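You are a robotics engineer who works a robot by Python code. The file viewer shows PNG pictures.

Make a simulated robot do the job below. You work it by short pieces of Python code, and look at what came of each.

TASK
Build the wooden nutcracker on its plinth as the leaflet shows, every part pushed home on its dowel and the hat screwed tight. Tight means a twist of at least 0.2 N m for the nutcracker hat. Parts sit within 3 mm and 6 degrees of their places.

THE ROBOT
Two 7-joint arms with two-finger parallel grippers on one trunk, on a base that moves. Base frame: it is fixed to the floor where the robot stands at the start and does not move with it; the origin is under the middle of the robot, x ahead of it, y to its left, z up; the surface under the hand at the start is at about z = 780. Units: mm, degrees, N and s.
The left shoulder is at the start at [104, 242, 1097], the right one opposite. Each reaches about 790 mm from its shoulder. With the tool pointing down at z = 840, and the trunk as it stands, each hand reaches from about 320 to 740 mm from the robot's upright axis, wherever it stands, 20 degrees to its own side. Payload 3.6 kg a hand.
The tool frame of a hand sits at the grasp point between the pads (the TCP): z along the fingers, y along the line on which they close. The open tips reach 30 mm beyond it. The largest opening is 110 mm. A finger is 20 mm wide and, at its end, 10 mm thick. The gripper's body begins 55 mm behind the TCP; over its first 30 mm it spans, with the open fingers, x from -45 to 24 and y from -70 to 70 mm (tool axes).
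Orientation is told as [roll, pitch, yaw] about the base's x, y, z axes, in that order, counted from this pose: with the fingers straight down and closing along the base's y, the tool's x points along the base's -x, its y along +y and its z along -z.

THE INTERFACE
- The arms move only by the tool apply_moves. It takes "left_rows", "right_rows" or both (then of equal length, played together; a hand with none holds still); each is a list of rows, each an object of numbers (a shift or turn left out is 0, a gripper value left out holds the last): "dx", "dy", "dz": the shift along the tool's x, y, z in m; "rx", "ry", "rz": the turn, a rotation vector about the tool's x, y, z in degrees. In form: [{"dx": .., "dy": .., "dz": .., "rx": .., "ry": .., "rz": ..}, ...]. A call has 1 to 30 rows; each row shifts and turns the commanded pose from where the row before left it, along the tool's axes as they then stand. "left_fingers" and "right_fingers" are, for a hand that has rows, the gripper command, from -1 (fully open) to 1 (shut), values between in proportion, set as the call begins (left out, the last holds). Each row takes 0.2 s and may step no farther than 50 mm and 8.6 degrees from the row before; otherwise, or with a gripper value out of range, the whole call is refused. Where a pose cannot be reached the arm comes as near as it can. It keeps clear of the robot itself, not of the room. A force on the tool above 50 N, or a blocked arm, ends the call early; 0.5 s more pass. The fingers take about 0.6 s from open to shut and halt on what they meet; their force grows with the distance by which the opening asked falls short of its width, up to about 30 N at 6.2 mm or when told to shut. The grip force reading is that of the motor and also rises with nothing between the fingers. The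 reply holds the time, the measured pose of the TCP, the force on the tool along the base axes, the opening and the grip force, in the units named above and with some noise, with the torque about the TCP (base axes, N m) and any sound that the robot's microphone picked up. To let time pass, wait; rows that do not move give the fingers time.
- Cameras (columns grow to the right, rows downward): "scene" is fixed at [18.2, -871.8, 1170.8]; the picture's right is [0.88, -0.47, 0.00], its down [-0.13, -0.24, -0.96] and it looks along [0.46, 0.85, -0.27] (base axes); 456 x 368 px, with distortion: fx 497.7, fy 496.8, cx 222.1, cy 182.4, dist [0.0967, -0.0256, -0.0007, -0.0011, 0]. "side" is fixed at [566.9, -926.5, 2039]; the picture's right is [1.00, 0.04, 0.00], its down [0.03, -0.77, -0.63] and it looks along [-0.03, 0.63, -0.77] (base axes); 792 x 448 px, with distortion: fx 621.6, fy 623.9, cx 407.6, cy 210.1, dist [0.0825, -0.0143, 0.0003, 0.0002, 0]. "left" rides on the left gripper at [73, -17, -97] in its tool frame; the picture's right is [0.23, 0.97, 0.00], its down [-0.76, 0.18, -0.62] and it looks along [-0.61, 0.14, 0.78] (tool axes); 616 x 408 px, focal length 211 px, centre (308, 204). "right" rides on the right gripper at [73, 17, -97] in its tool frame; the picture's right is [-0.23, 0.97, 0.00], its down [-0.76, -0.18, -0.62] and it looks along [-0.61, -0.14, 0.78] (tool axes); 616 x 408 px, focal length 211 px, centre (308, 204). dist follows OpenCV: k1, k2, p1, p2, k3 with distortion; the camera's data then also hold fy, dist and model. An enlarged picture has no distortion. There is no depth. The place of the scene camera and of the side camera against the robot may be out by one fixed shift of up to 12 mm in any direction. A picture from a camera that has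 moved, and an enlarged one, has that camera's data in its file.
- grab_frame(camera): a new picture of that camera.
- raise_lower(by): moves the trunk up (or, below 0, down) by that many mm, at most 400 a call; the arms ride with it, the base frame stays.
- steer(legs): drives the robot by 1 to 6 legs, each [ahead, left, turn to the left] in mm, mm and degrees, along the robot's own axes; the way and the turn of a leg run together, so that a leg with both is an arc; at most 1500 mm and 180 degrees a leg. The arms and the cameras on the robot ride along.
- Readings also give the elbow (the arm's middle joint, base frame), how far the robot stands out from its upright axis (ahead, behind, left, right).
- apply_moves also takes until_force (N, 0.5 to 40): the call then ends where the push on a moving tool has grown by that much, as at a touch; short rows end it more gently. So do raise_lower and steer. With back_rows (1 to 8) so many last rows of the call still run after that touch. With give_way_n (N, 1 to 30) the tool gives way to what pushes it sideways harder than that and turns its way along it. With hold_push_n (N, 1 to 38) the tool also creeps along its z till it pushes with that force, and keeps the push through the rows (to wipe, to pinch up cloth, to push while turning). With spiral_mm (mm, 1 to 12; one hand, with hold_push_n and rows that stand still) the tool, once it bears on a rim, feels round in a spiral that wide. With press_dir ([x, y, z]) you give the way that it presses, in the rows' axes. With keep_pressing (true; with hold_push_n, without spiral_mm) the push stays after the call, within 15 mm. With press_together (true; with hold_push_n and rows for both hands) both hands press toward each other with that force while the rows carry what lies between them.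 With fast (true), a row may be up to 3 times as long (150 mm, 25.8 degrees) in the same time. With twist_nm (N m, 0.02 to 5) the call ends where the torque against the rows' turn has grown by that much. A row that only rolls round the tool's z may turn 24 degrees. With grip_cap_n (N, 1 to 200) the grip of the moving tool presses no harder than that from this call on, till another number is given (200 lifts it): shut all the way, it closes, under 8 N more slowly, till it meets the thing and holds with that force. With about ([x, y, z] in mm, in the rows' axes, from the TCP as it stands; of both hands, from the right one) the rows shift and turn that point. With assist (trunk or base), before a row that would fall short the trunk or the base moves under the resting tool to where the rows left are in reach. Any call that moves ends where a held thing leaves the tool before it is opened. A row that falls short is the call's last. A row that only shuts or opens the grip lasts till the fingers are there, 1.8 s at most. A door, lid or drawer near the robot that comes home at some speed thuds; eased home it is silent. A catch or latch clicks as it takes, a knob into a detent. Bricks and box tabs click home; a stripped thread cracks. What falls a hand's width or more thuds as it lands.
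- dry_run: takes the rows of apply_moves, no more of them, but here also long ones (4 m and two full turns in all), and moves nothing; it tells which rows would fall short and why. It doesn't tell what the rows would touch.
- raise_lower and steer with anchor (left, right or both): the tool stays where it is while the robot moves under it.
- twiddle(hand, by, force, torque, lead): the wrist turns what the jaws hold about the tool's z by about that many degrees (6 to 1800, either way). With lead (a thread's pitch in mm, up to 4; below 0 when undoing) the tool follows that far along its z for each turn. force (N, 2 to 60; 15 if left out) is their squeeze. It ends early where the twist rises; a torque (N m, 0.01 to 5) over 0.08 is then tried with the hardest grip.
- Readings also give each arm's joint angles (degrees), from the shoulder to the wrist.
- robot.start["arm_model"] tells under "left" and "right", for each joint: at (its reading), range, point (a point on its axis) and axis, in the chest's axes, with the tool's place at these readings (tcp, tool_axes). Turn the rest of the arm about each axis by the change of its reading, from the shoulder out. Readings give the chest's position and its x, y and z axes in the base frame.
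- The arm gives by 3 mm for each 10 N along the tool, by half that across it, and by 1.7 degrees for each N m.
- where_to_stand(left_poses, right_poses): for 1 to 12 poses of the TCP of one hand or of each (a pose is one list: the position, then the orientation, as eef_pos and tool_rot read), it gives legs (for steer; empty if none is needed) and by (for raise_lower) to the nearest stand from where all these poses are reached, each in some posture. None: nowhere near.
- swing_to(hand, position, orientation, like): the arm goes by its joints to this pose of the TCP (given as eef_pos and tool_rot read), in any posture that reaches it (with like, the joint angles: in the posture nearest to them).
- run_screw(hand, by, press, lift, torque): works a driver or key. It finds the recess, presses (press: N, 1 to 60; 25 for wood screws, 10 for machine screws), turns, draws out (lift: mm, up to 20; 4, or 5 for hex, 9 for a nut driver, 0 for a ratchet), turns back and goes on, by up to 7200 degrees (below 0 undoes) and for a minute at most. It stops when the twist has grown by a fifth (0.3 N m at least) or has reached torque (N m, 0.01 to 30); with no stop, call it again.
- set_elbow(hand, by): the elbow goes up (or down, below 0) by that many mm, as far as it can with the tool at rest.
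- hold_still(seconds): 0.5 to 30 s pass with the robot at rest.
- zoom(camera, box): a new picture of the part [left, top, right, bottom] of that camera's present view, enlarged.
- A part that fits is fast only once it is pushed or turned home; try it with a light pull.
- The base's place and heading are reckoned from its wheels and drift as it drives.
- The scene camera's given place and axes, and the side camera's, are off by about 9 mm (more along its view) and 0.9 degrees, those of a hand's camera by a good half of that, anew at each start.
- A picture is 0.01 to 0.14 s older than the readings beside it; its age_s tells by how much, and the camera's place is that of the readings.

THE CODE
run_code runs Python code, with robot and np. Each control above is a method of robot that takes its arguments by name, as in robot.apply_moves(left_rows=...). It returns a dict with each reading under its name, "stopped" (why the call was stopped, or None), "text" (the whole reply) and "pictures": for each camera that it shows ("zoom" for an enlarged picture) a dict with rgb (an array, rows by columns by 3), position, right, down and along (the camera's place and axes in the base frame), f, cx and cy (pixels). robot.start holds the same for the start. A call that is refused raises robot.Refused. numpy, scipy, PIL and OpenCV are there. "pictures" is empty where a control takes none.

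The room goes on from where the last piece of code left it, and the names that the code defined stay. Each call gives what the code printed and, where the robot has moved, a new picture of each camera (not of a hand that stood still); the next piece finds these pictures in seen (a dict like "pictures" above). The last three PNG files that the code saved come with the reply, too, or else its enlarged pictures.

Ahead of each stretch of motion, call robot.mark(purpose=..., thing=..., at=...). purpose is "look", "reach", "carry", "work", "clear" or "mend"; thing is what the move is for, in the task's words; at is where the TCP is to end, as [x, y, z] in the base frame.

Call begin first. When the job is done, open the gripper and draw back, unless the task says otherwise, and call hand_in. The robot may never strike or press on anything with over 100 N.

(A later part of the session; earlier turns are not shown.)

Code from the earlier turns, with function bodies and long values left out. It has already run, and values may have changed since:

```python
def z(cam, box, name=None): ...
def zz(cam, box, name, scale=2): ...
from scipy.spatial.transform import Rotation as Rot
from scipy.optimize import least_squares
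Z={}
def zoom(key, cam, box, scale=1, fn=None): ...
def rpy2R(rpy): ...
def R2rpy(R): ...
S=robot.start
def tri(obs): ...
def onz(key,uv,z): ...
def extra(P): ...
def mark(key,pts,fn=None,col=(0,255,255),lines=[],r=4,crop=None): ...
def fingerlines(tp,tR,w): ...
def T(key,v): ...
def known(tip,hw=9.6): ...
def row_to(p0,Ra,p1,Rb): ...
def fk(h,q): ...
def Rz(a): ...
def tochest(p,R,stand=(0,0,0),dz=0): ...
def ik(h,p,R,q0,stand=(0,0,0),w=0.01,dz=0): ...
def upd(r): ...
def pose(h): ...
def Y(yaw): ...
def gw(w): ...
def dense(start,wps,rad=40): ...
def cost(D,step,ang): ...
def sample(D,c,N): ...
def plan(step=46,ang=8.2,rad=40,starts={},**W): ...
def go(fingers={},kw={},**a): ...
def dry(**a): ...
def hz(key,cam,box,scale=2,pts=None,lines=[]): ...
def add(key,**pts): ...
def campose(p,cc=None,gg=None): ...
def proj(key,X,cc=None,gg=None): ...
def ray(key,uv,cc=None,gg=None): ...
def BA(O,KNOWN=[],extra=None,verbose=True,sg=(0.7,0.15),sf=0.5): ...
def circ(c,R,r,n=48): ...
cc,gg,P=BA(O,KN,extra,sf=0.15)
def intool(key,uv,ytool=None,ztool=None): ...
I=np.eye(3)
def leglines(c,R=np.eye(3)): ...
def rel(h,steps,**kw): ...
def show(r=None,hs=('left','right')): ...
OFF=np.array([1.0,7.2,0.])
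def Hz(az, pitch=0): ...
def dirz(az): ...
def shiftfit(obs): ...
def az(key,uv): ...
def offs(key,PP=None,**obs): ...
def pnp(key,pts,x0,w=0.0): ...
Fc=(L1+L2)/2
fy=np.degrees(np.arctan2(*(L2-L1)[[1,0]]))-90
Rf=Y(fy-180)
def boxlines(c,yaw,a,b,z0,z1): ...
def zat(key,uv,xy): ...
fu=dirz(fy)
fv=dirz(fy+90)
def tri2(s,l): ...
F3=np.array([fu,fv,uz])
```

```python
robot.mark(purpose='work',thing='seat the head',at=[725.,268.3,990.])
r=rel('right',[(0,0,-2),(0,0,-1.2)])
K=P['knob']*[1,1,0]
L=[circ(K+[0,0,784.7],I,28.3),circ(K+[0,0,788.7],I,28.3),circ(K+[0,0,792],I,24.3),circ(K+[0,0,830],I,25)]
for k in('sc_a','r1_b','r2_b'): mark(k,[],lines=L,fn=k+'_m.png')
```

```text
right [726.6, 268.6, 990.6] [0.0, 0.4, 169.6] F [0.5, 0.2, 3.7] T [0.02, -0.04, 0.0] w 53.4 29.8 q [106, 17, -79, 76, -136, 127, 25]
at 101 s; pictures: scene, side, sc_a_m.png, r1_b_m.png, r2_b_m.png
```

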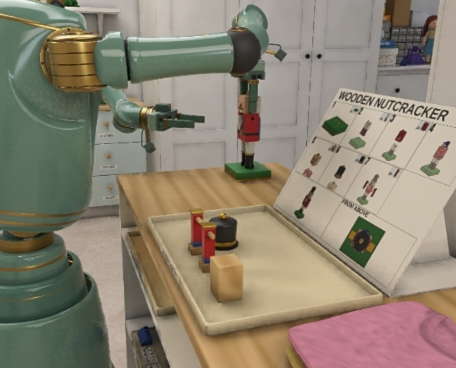

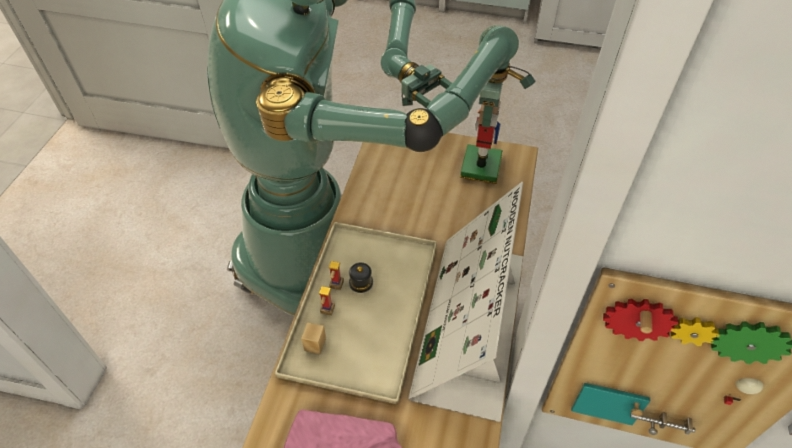

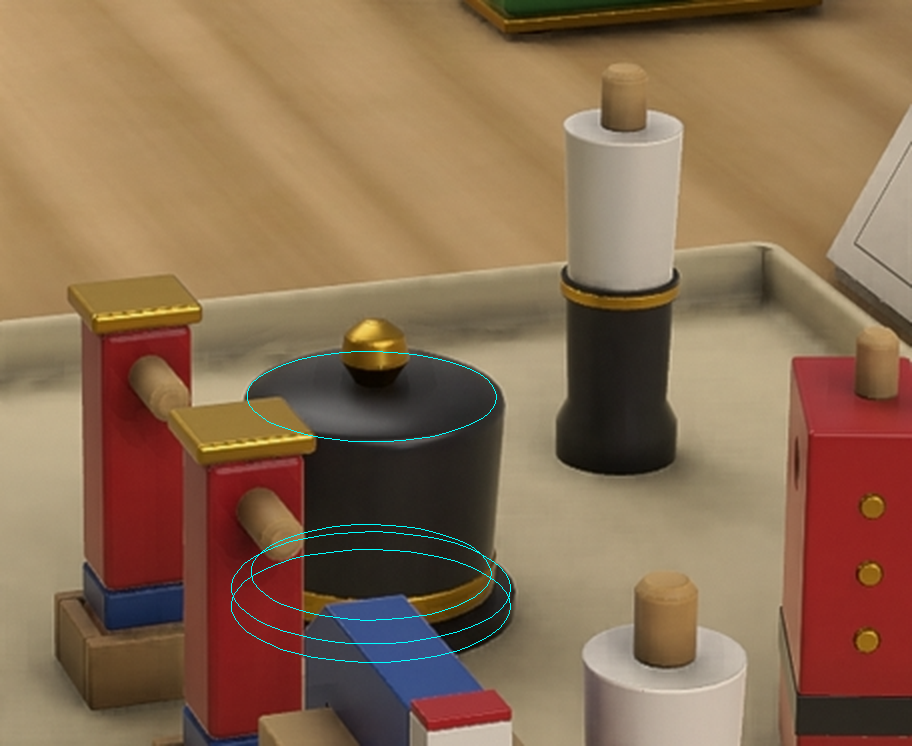

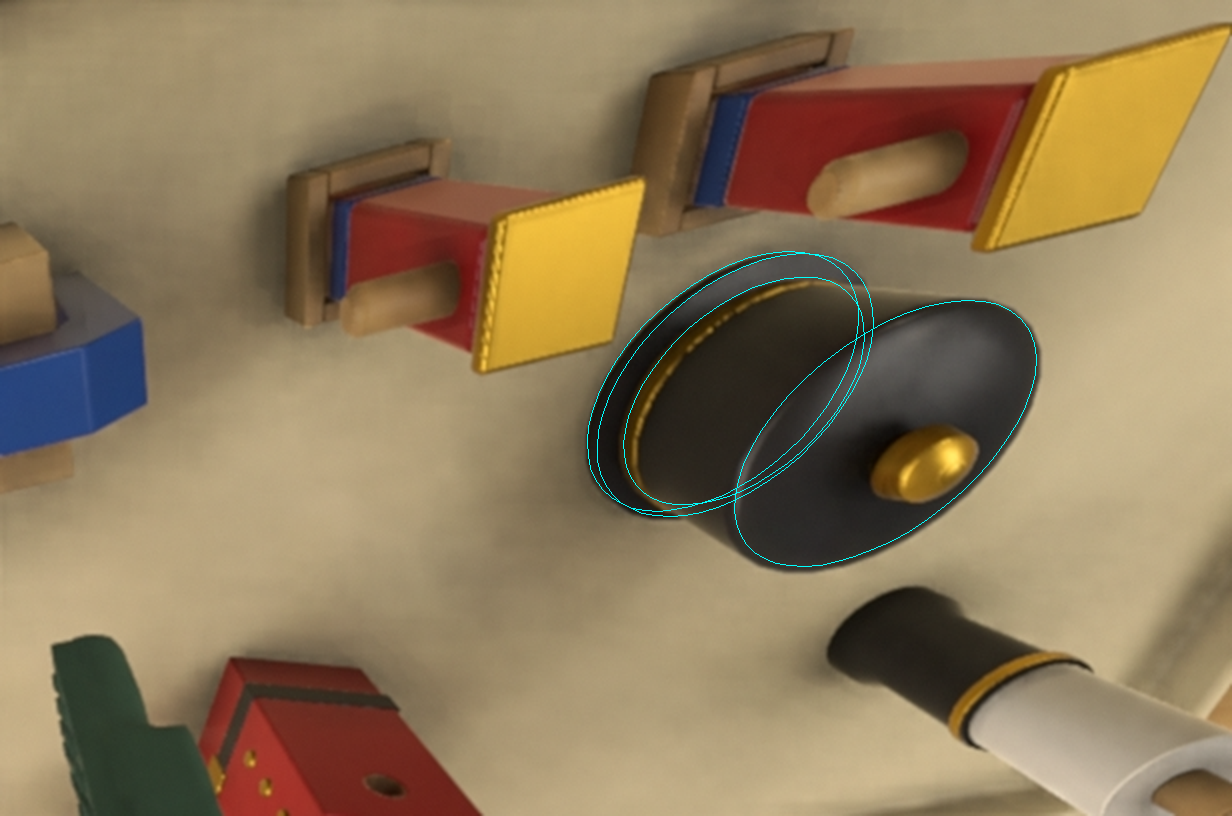

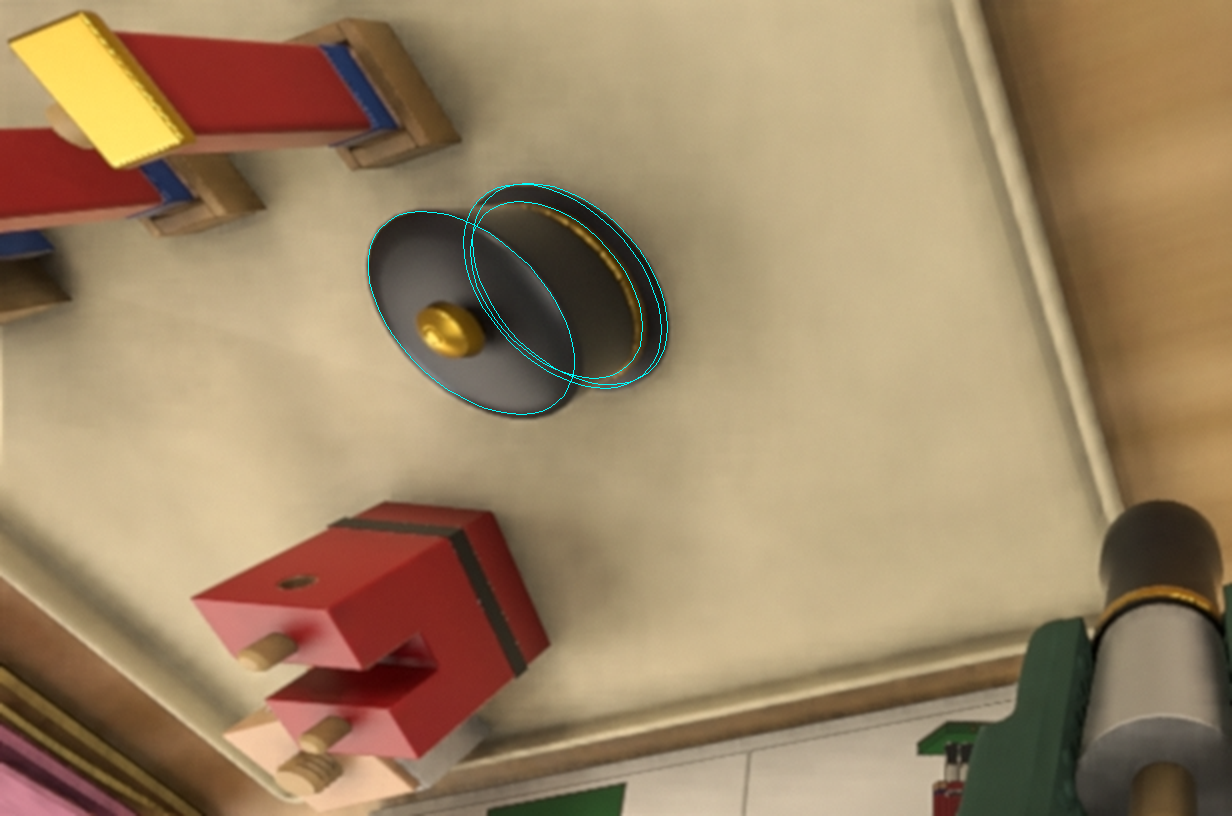

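```python
OFP=np.array([0.3,4.3,0]); FR=Fc*[1,1,0]-OFP
Kh=P['knob']*[1,1,0]+[0.4,0,0]
tg=Kh-OFF+[0,0,895]
pr,Rr=pose('right')
WR=[(pr+[0,0,70],Rr),(np.array([600,60,1050.]),Rf),(tg+[5,10,50],Rf),(tg,Rf)]
RL=Hz(fy)
WL=[(FR-150*dirz(-28)+[0,0,910],Hz(-25)),(FR-115*fu+[0,0,898],RL),(FR-90*fu+[0,0,898],RL)]
robot.mark(purpose='clear',thing='head',at=[float(pr[0]),float(pr[1]),1060.])
r=rel('right',[(0,0,1.0)],right_fingers=gw(72))
dry(right=WR,left=WL,rad=25)
robot.mark(purpose='reach',thing='hat (right hand) and body (left hand)',at=[float(tg[0]),float(tg[1]),825.])
r=go(right=WR,left=WL,rad=25)
L=[circ(Kh-OFF+[0,0,784.7],I,28.5),circ(Kh-OFF+[0,0,828.5],I,25.8)]
hz('r26','right',[235,95,385,215],lines=L,pts=[P[n]-OFF for n in P if n[0]=='a' or n=='knob']); hz('l26','left',[215,20,405,240]);
```

```text
right [724.9, 266.1, 990.1] [0.6, 0.2, 169.7] F [0.2, -0.3, 0.8] T [-0.02, 0.01, -0.03] w 72.3 0.1 q [106, 17, -80, 76, -136, 128, 25]
16 every row is in reach
right [428.4, -126.6, 894.3] [-0.2, -0.1, 169.0] F [0.9, -0.4, 0.3] T [0.03, 0.02, 0.01] w 72.3 0.1 q [101, 114, -92, 134, -125, 104, -2]
left [637.2, 284.7, 898.9] [-93.9, -89.9, 83.2] F [-1.1, 0.2, 0.1] T [0.0, -0.01, 0.01] w 80.0 0.1 q [59, 10, -92, 111, -9, -107, 118]
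at 106 s; pictures: scene, right, left, side, r26.png, l26.png
```

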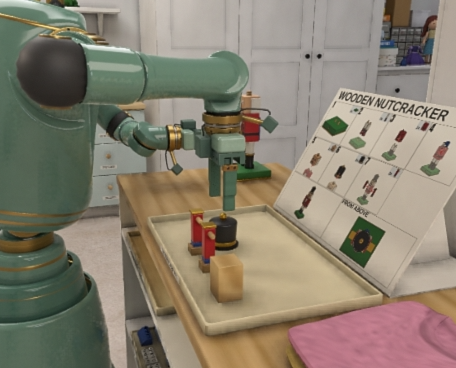

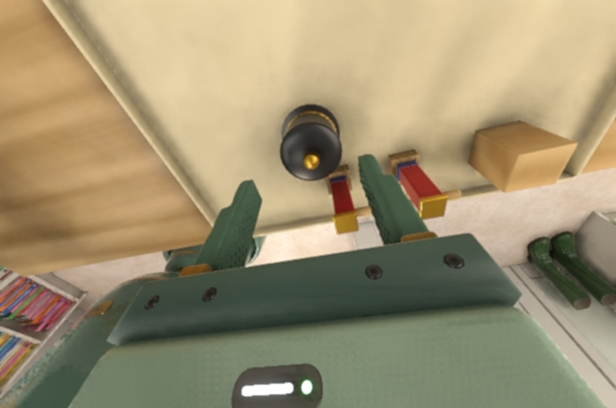

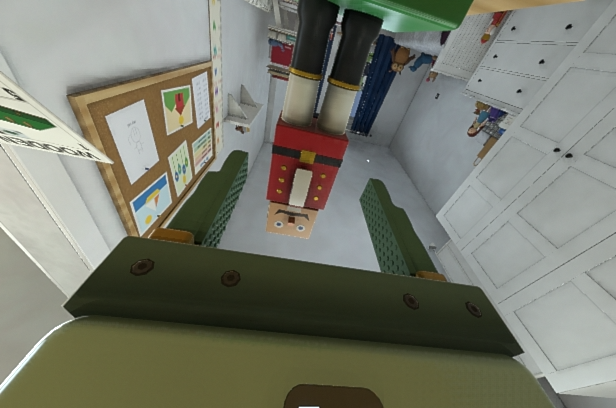

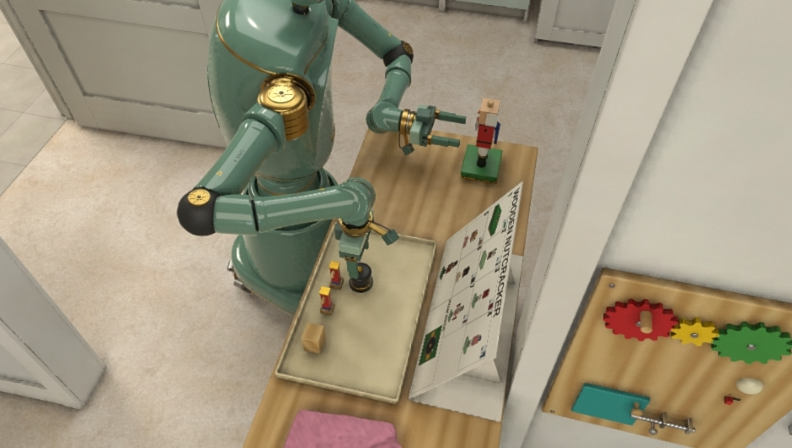

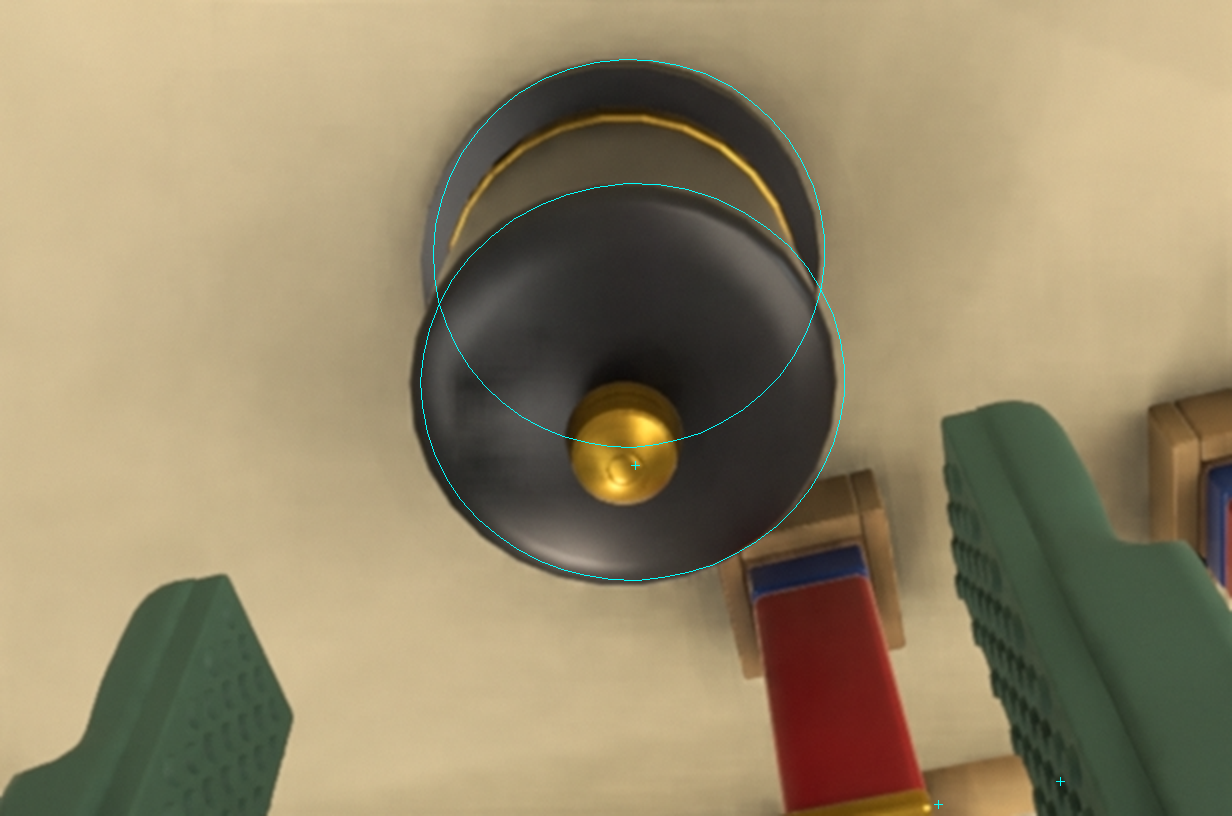

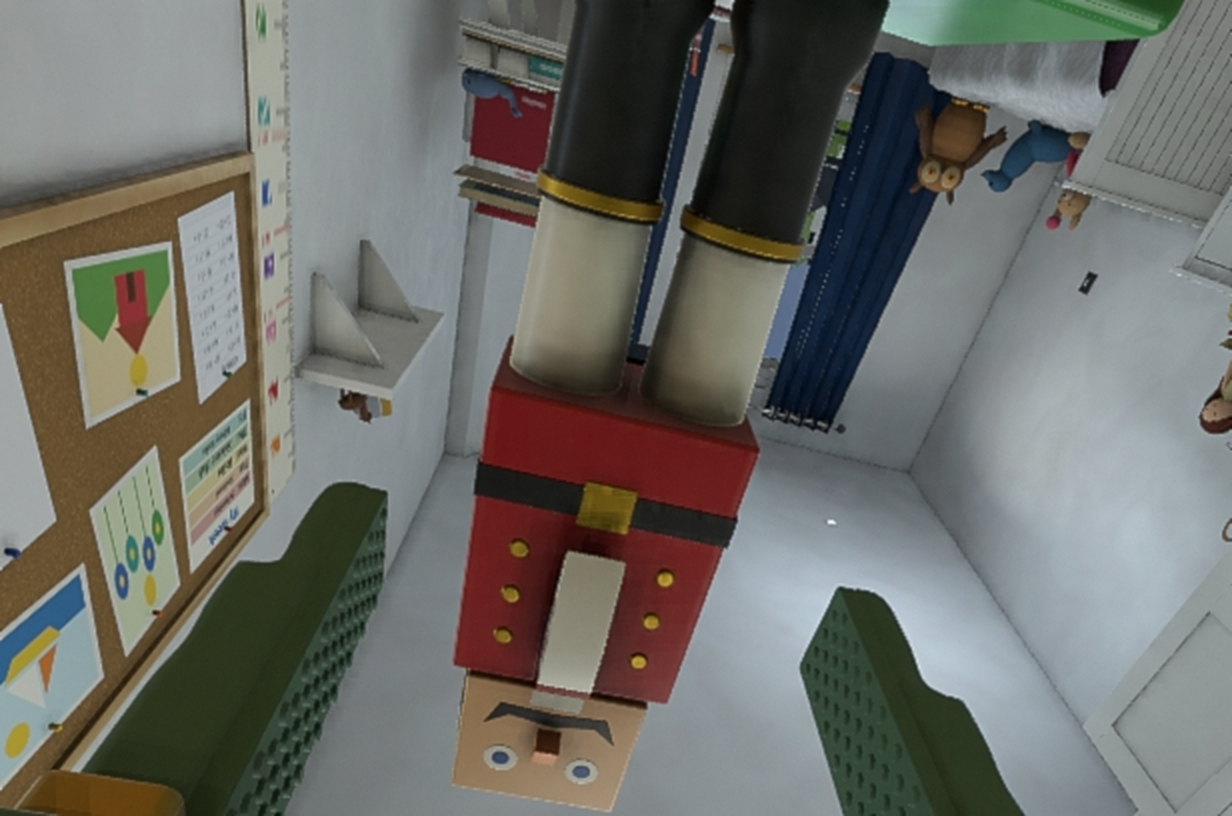

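```python
hz('l27','left',[255,110,365,215])
xl=pnp('l26',[((0,-29.6,-19.6),(494,388)),((0,29.6,-19.6),(758,449)),((-75,-29.6,-19.6),(454,664)),((-75,29.6,-19.6),(666,702)),((0,-29.6,19.6),(512,338)),((-118,-24.4,-21.4),(453,783)),((-118,24.4,-21.4),(612,809))],[17,0,90,0,0,0],w=1)
Xk=onz('r26',(625,468),845.0); print(Xk,Kh-OFF)
```

```text
in tool [15.53  1.79 96.25  0.45 -0.93  0.36] rms 0.5646962951813836
[ 429.95 -129.16  845.  ] [ 430.03 -130.36    0.  ]
at 106 s; pictures: l27.png
```

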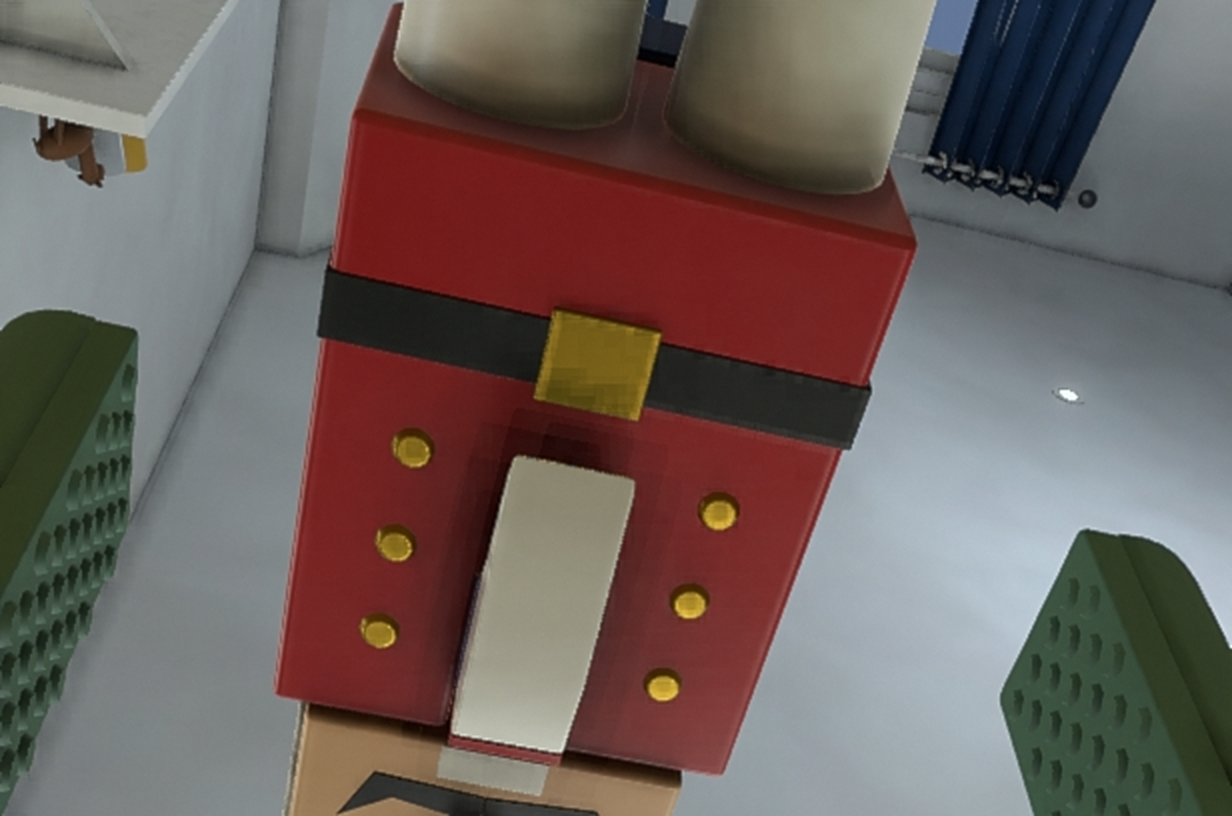

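```python
pl,Rl=pose('left')
hz('d27','side',[400,85,532,165],1.5,lines=fingerlines(pl+OFP,Rl,80)+boxlines(Fc,fy,20,30,881,956));
```

```text
at 106 s; pictures: d27.png
```

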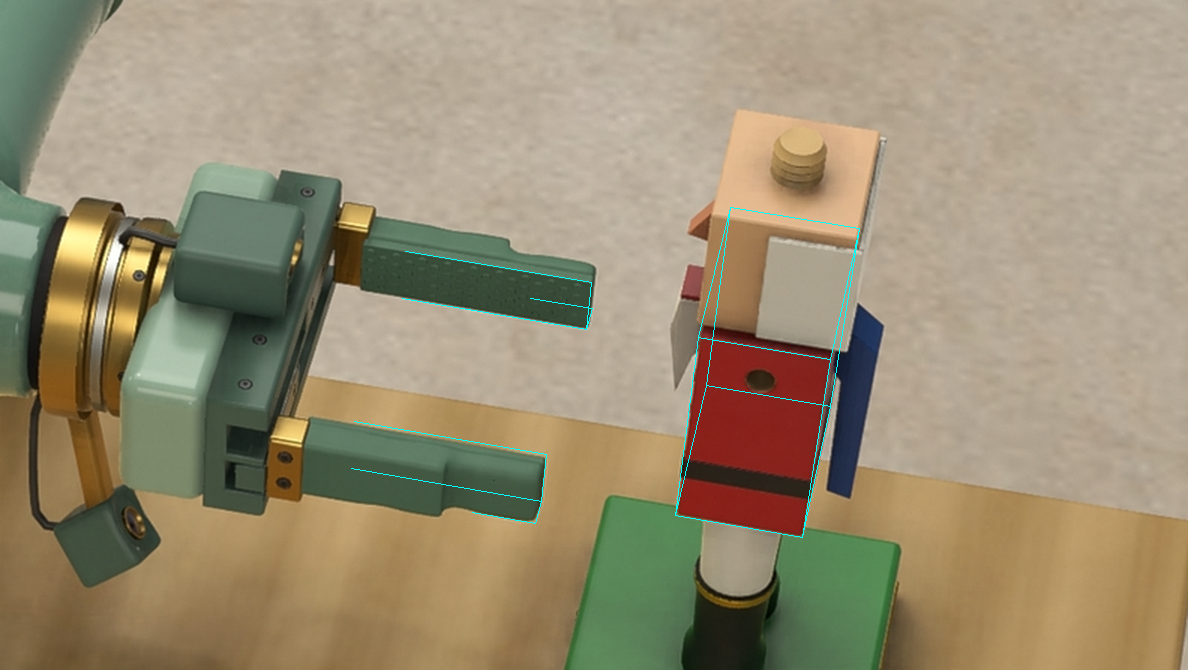

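```python
tgl=pl+47.8*fu+0.8*fv+[0,0,-1]; tgr=Xk*[1,1,0]+[0,0,825]
robot.mark(purpose='reach',thing='body (left hand, to steady it) and hat (right hand)',at=[float(v) for v in tgr])
r=go(left=[(tgl,RL)],right=[(tgr+[0,0,50],Rf),(tgr,Rf)],step=22)
r=upd(robot.apply_moves(left_rows=[{}],right_rows=[{}],left_fingers=1,right_fingers=1)); show(r)
hz('d28','side',[420,85,552,165],1.5); hz('r28','right',[225,110,395,260]);
```

```text
left [685.1, 277.3, 897.1] [-133.4, -89.8, 122.7] F [0.1, -0.1, 0.5] T [0.0, -0.01, 0.02] w 80.0 0.0 q [64, 8, -91, 102, -8, -100, 119]
right [430.7, -129.5, 825.3] [-0.2, -0.2, 169.5] F [-0.8, 0.2, 0.7] T [0.0, 0.03, -0.01] w 72.3 0.1 q [100, 112, -106, 130, -128, 88, 4]
left [685.0, 276.9, 897.4] [164.7, -89.6, -175.6] F [1.0, -2.6, 1.6] T [-0.14, -0.06, -0.04] w 60.0 29.9 q [64, 8, -91, 102, -8, -100, 119]
right [430.6, -129.6, 825.2] [-0.2, 0.1, 169.4] F [1.1, -0.8, 1.2] T [0.02, 0.02, -0.01] w 51.1 30.1 q [100, 112, -106, 130, -128, 88, 5]
at 109 s; pictures: scene, right, left, side, d28.png, r28.png
```

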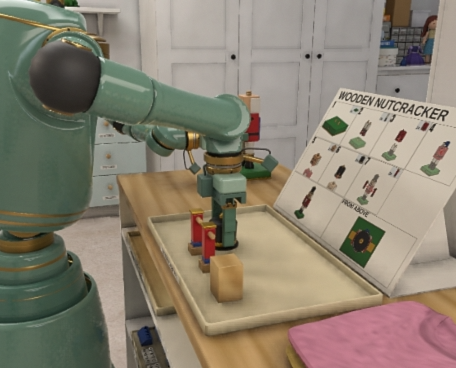

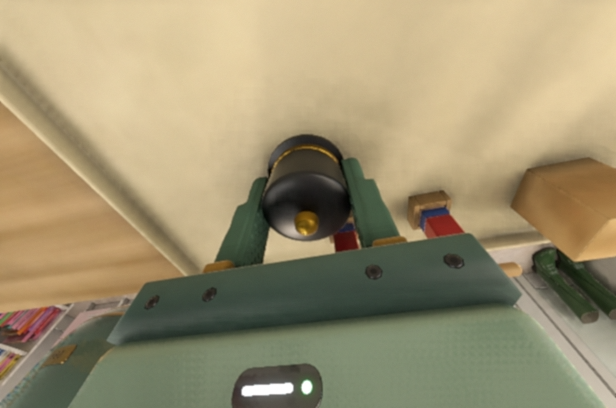

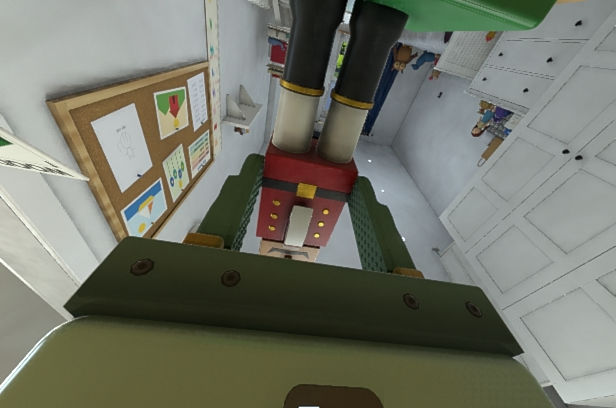

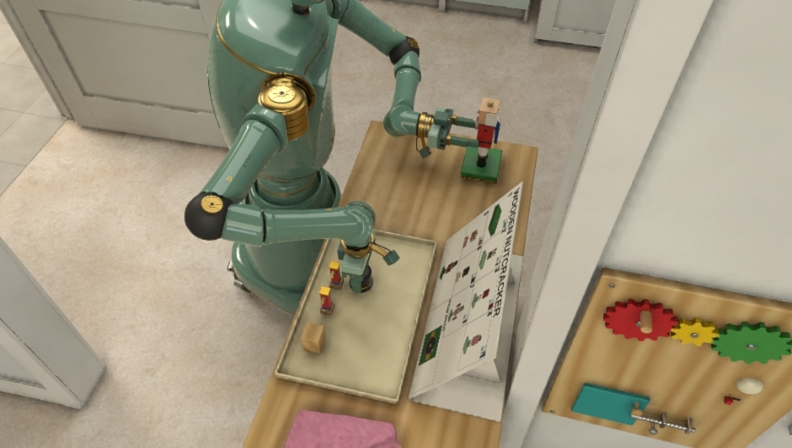

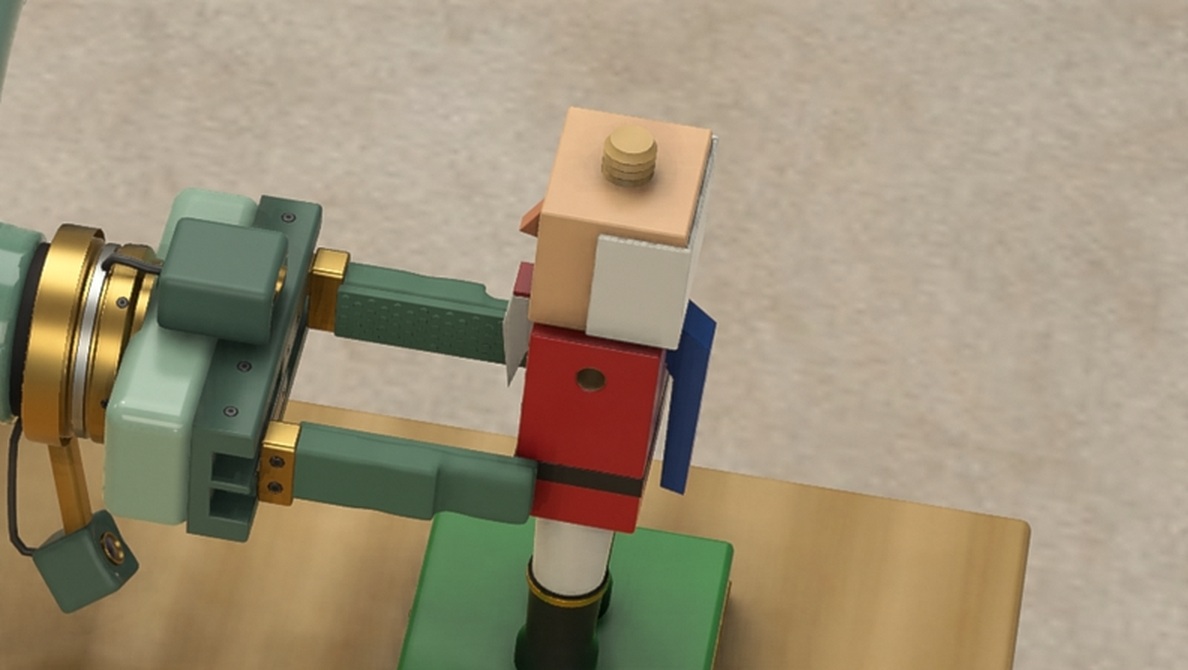

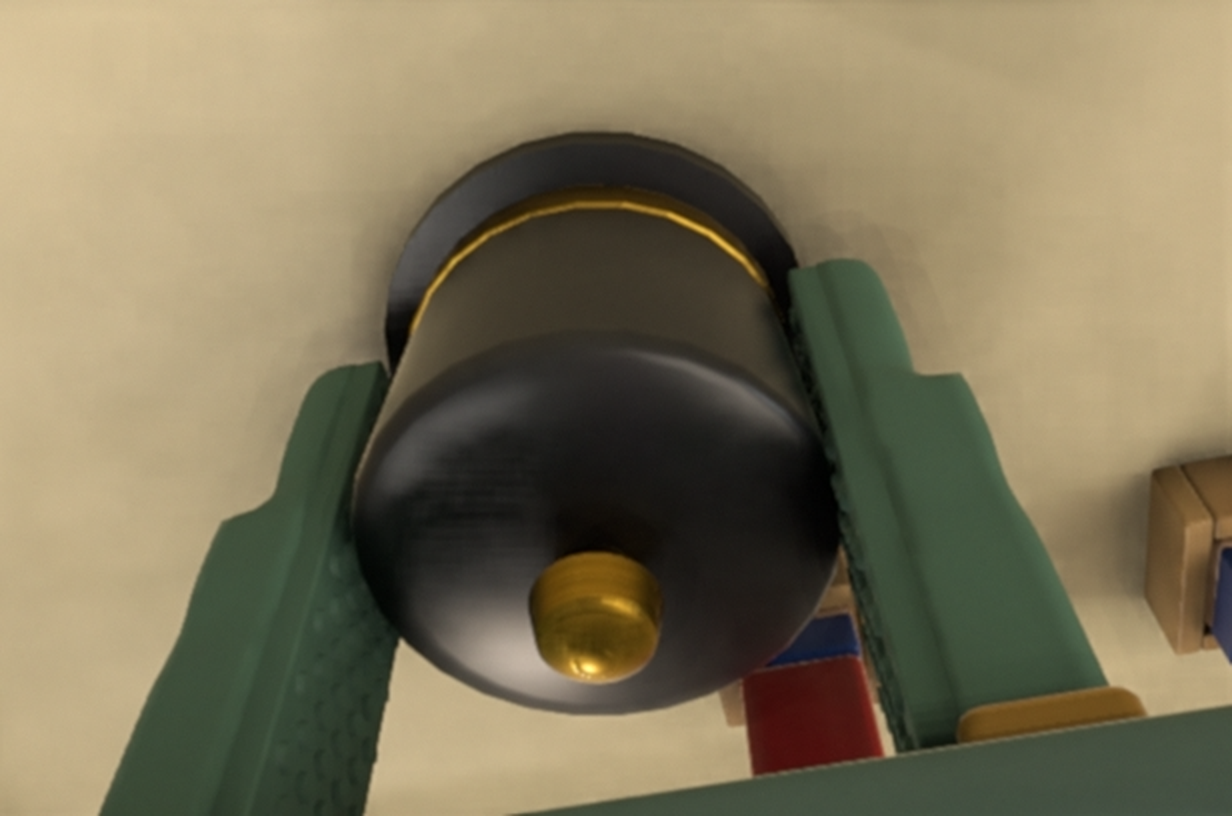

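```python
def circfit(key,pts,z,r=None):
    X=np.array([intool(key,uv,ztool=z) for uv in pts])[:,:2]
    s=least_squares(lambda x: np.linalg.norm(X-x[:2],axis=1)-(r or x[2]),[0,0,25.]); return s.x,np.abs(s.fun).max()
print(circfit('r28',[(354,510),(400,638),(500,698),(600,714),(720,690),(835,572),(375,600)],-3.5))
print(circfit('r28',[(386,320),(410,238),(470,170),(540,138),(600,131),(670,142),(740,187),(797,265)],39))
print(intool('r28',(594,668),ztool=-19.8))
tg=FR+[0.1,0.6,0]+[0,0,999+12.6+40.3+4]
pr,Rr=pose('right')
WR=[(pr+[0,0,90],Rr),(np.array([520,0,1020.]),Y(-130)),(tg+[-45,-75,25],Y(-45)),(tg+[0,0,14],Y(-22)),(tg,Y(-20))]
dry(right=WR,rad=35)
p0,Ra=pose('right')
pts=[(w[0],w[1]) for w in WR]+[(tg-[0,0,10],Y(y)) for y in range(-20,-321,-20)]
rows=[];pp=(p0,Ra)
for w in pts: rows.append(row_to(pp[0],pp[1],w[0],w[1])); pp=w
print(robot.dry_run(right_rows=rows)['text'])
```

```text
(array([-0.63, -0.33, 25.96]), np.float64(0.1943579728324707))
(array([ 1.2 , -0.32, 28.04]), np.float64(0.34334974424099585))
[ -1.61  -0.89 -19.8 ]
25 every row is in reach
every row is in reach
at 109 s; pictures: scene, side
```

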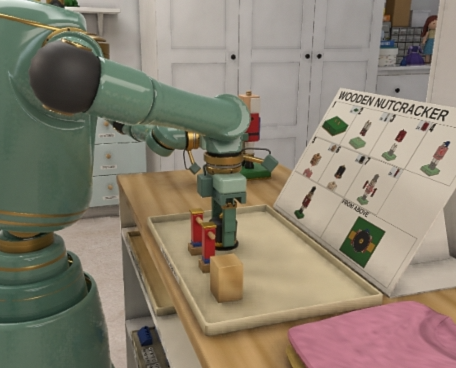

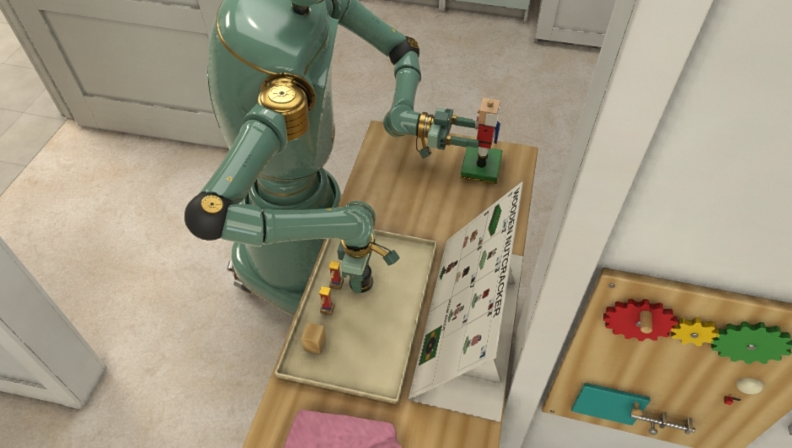

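```python
robot.mark(purpose='carry',thing='hat onto the head stud',at=[float(tg[0]),float(tg[1]),1048.])
r=go(right=WR,rad=35); show(None,['left'])
hz('s29','scene',[212,70,288,135]); hz('d29','side',[430,60,552,140],1.5); hz('r29','right',[225,90,395,260]);
```

```text
right [725.8, 270.3, 1055.1] [0.0, 0.0, -20.0] F [0.0, 0.5, 1.1] T [-0.01, -0.01, 0.01] w 51.1 29.9 q [119, 15, -89, 70, -121, 124, -147]
left [685.0, 277.0, 897.2] [-152.2, -89.5, 141.3] F [1.0, -2.0, 1.9] T [-0.22, -0.08, -0.04] w 60.0 29.8 q [64, 8, -91, 102, -9, -99, 119]
at 115 s; pictures: scene, right, left, side, s29.png, d29.png, r29.png
```

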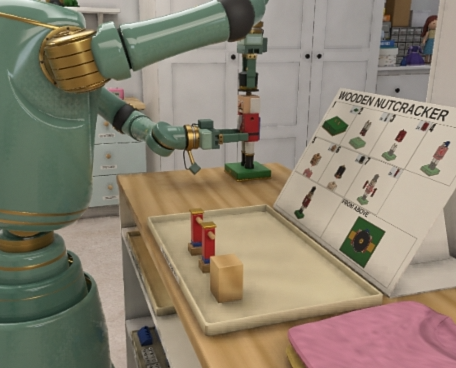

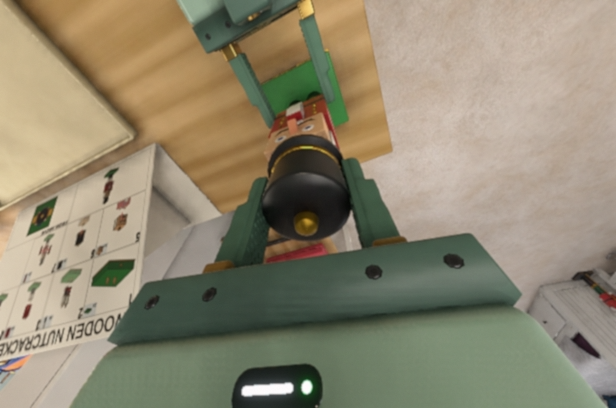

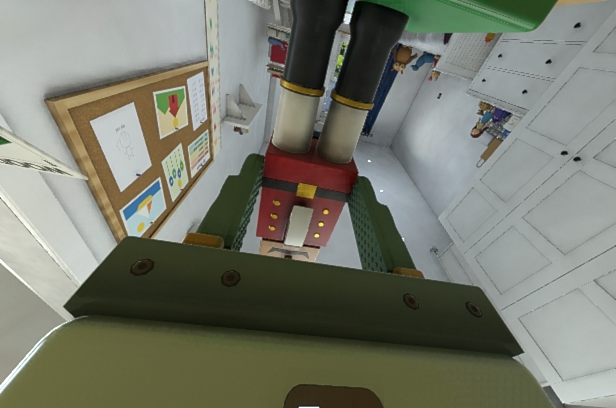

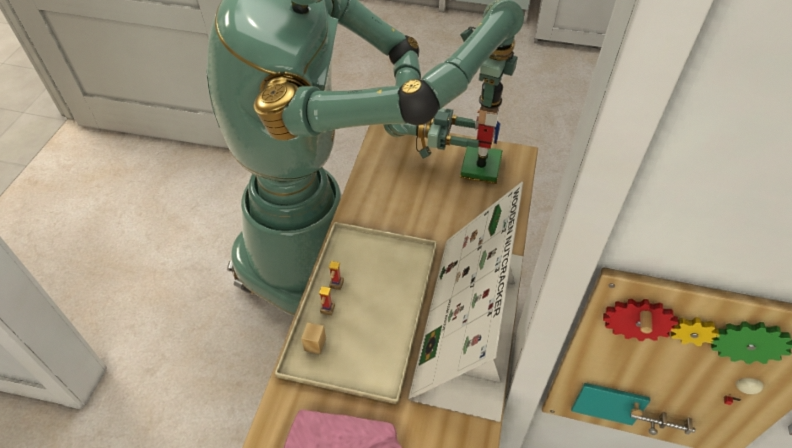

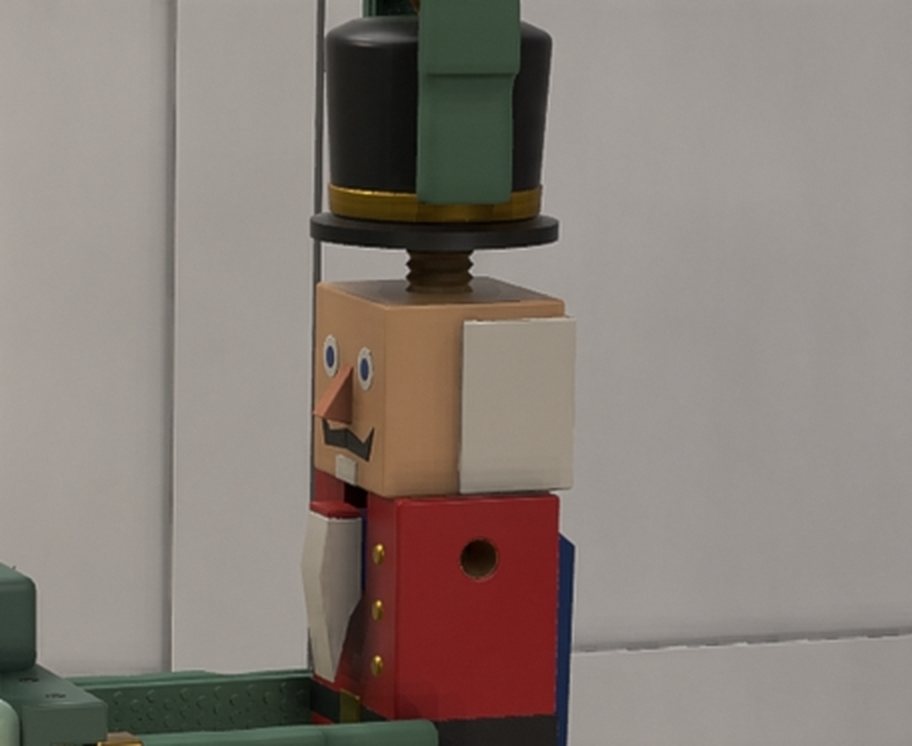

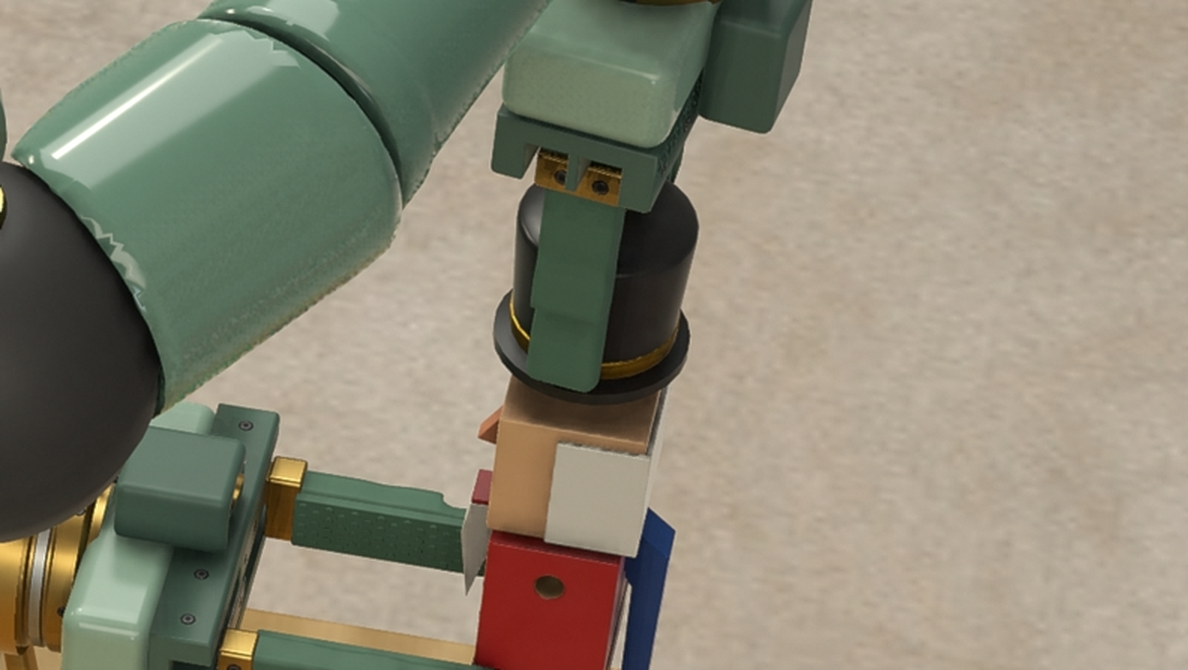

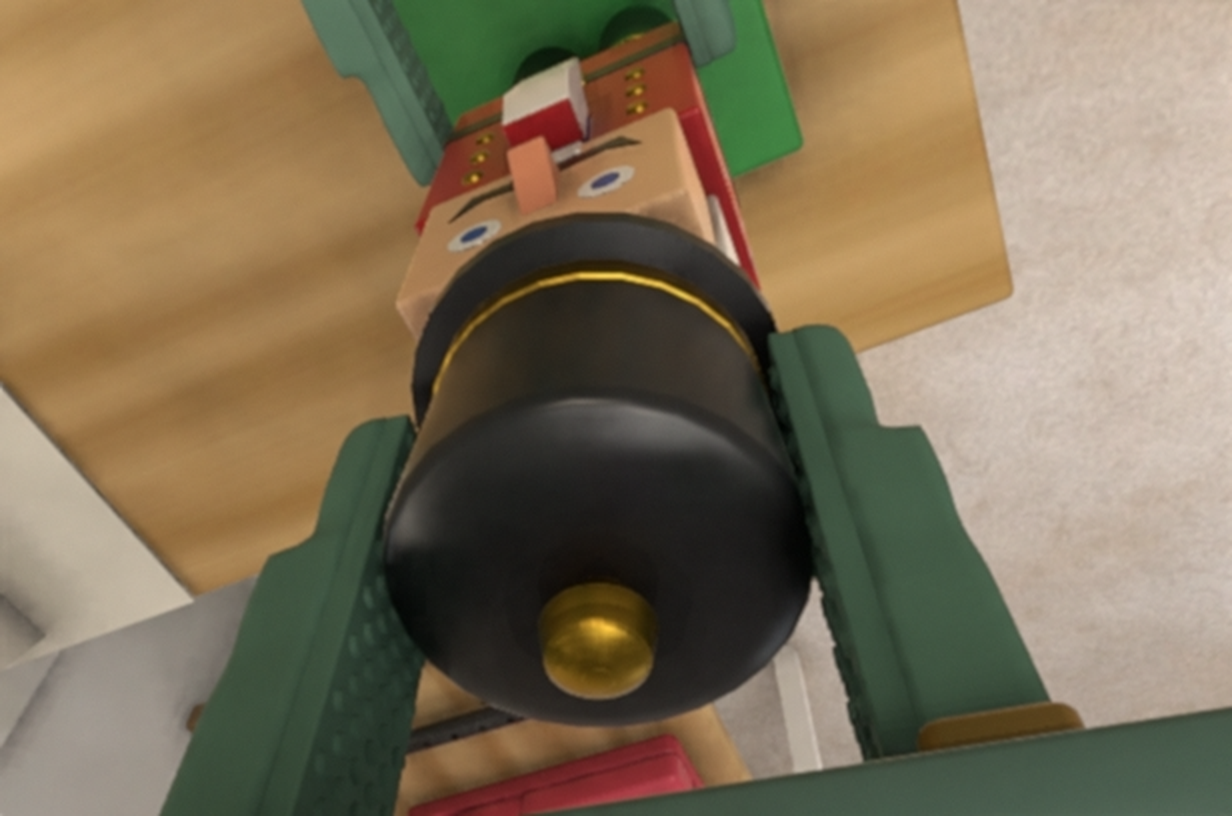

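```python
hA=tri(dict(s29=(386,307),d29=(500,425))); hB=tri(dict(s29=(565,302),d29=(652,447)))
hcen=(hA+hB)/2+24.4*fv; print('head top',hA,hB,hcen, proj('s29',hcen))
def silfit(obs,c0,r):
    # obs: key -> (left,right,bottom) extremes of a level circle
    def res(c):
        out=[]
        for k,(l,rr,b) in obs.items():
            q=proj(k,circ(c,I,r,180)); out+=[(q[:,0].min()+q[:,0].max())/2-(l+rr)/2,q[:,1].max()-b]
        return out
    s=least_squares(res,c0); return s.x,np.array(s.fun)
bx,f=silfit(dict(s29=(310,560,251),d29=(493,689,405)),hcen+[0,0,13],28.5); print(bx,f,F3@(bx-hcen))
mark('d29',[],lines=[circ(bx,I,28.5),circ(bx+[0,0,4],I,28.5),circ(bx+[0,0,43.8],I,25.9)],fn='a.png',crop=(400,100,800,600))
mark('s29',[],lines=[circ(bx,I,28.5),circ(bx+[0,0,4],I,28.5),circ(bx+[0,0,43.8],I,25.9)],fn='b.png',crop=(250,0,650,400))
```

```text
head top [700.19 253.55 999.79] [744.46 247.41 999.14] [726.81 274.46 999.46] [440.33 293.88]
[ 726.87  277.54 1012.15] [-0.29 -0.15  0.29  0.3 ] [-0.51  3.04 12.69]
at 115 s; pictures: a.png, b.png
```

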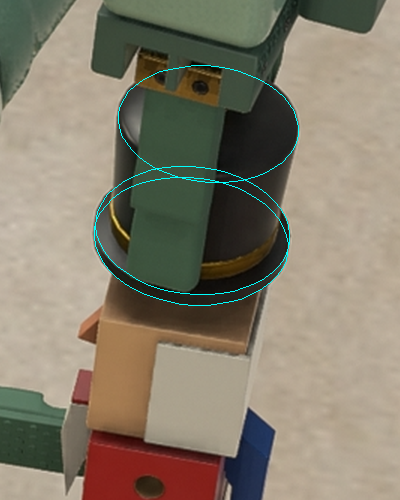

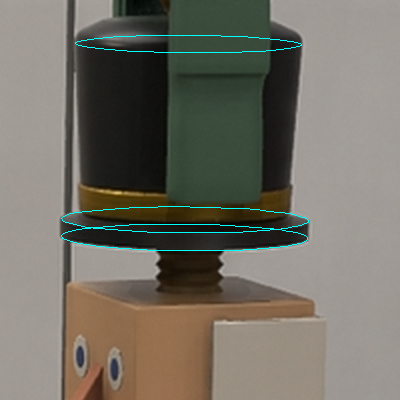

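```python
Rm=Rot.from_euler('z',-9.4,degrees=True).as_matrix()
for m,uv in(((21.6,-24.6,0),(397,302)),((21.6,24.6,43.5),(677,110)),((19.6,29.6,43.5),(704,108)),((19.6,-29.6,43.5),(416,226))):
    X=intool('r29',uv,ztool=53+m[2])-Rm@np.array(m); print(X, F3@(Z['r29']['tR']@(X*[1,1,0])))
print(circfit('r29',[(385,540),(420,650),(500,707),(600,724),(700,702),(790,630),(812,560)],-3.5))
print(circfit('r29',[(413,370),(440,297),(510,235),(600,212),(680,228),(745,278),(775,330)],39))
```

```text
[-1.04  1.73 53.  ] [1.31 1.53 0.  ]
[-2.89  1.93 53.  ] [3.17 1.44 0.  ]
[-2.54  1.5  53.  ] [2.75 1.07 0.  ]
[-1.31  1.48 53.  ] [1.54 1.25 0.  ]
(array([-1.05,  2.92, 25.67]), np.float64(0.31594061788125316))
(array([ 0.23,  3.19, 28.1 ]), np.float64(0.2889350864708824))
at 115 s; pictures: none, as the robot has not moved
```

```python
MOUNT={}
for h in('left','right'):
    p=S['pictures'][h]; Rc=np.array([p['right'],p['down'],p['along']]).T; U,_,Vt=np.linalg.svd(Rc); Rc=U@Vt
    tR=rpy2R(S[h+'_tool_rot']); MOUNT[h]=(tR.T@(p['position']-np.array(S[h+'_eef_pos'])),tR.T@Rc); print(MOUNT[h][0])
def fixtool(p):
    Rc=np.array([p['right'],p['down'],p['along']]).T; U,_,Vt=np.linalg.svd(Rc); Rc=U@Vt
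    t,Rm_=MOUNT[p['cam']]; p['tR']=Rc@Rm_.T; p['tp']=np.array(p['position'])-p['tR']@t
def hz(key,cam,box,scale=2,pts=None,lines=[]):
    p=zoom(key,cam,box,scale)
    if cam in('left','right'): fixtool(p)
    if pts is not None or lines: mark(key,pts if pts is not None else [],fn=key+'.png',lines=lines)
    return p
for k in('r28','r29'): fixtool(Z[k])
print(circfit('r29',[(385,540),(420,650),(500,707),(600,724),(700,702),(790,630),(812,560)],-3.5),circfit('r29',[(413,370),(440,297),(510,235),(600,212),(680,228),(745,278),(775,330)],39))
r=rel('right',[0.9*fu-2.1*fv+[0,0,0.7]]+[(0,0,-1.5)]*9,until_force=4)
hz('s30','scene',[212,70,288,135]);
```

```text
[ 72.73 -18.27 -97.4 ]
[ 72.67  17.13 -96.5 ]
(array([-0.23, -0.14, 25.58]), np.float64(0.29060275935486146)) (array([ 0.96,  0.21, 28.03]), np.float64(0.27881260988355905))
STOPPED: stopped in row 6 (right hand): the force on the tool changed by as much as was asked; the commanded pose now lies on the row's line, as far along as the tool got
right [726.2, 268.5, 1051.4] [-0.2, 0.1, -20.2] F [-0.4, -1.2, -1.8] T [-0.04, -0.02, 0.01] w 51.1 30.0 q [119, 15, -89, 71, -121, 124, -146]
at 116 s; pictures: scene, left, side, s30.png
```

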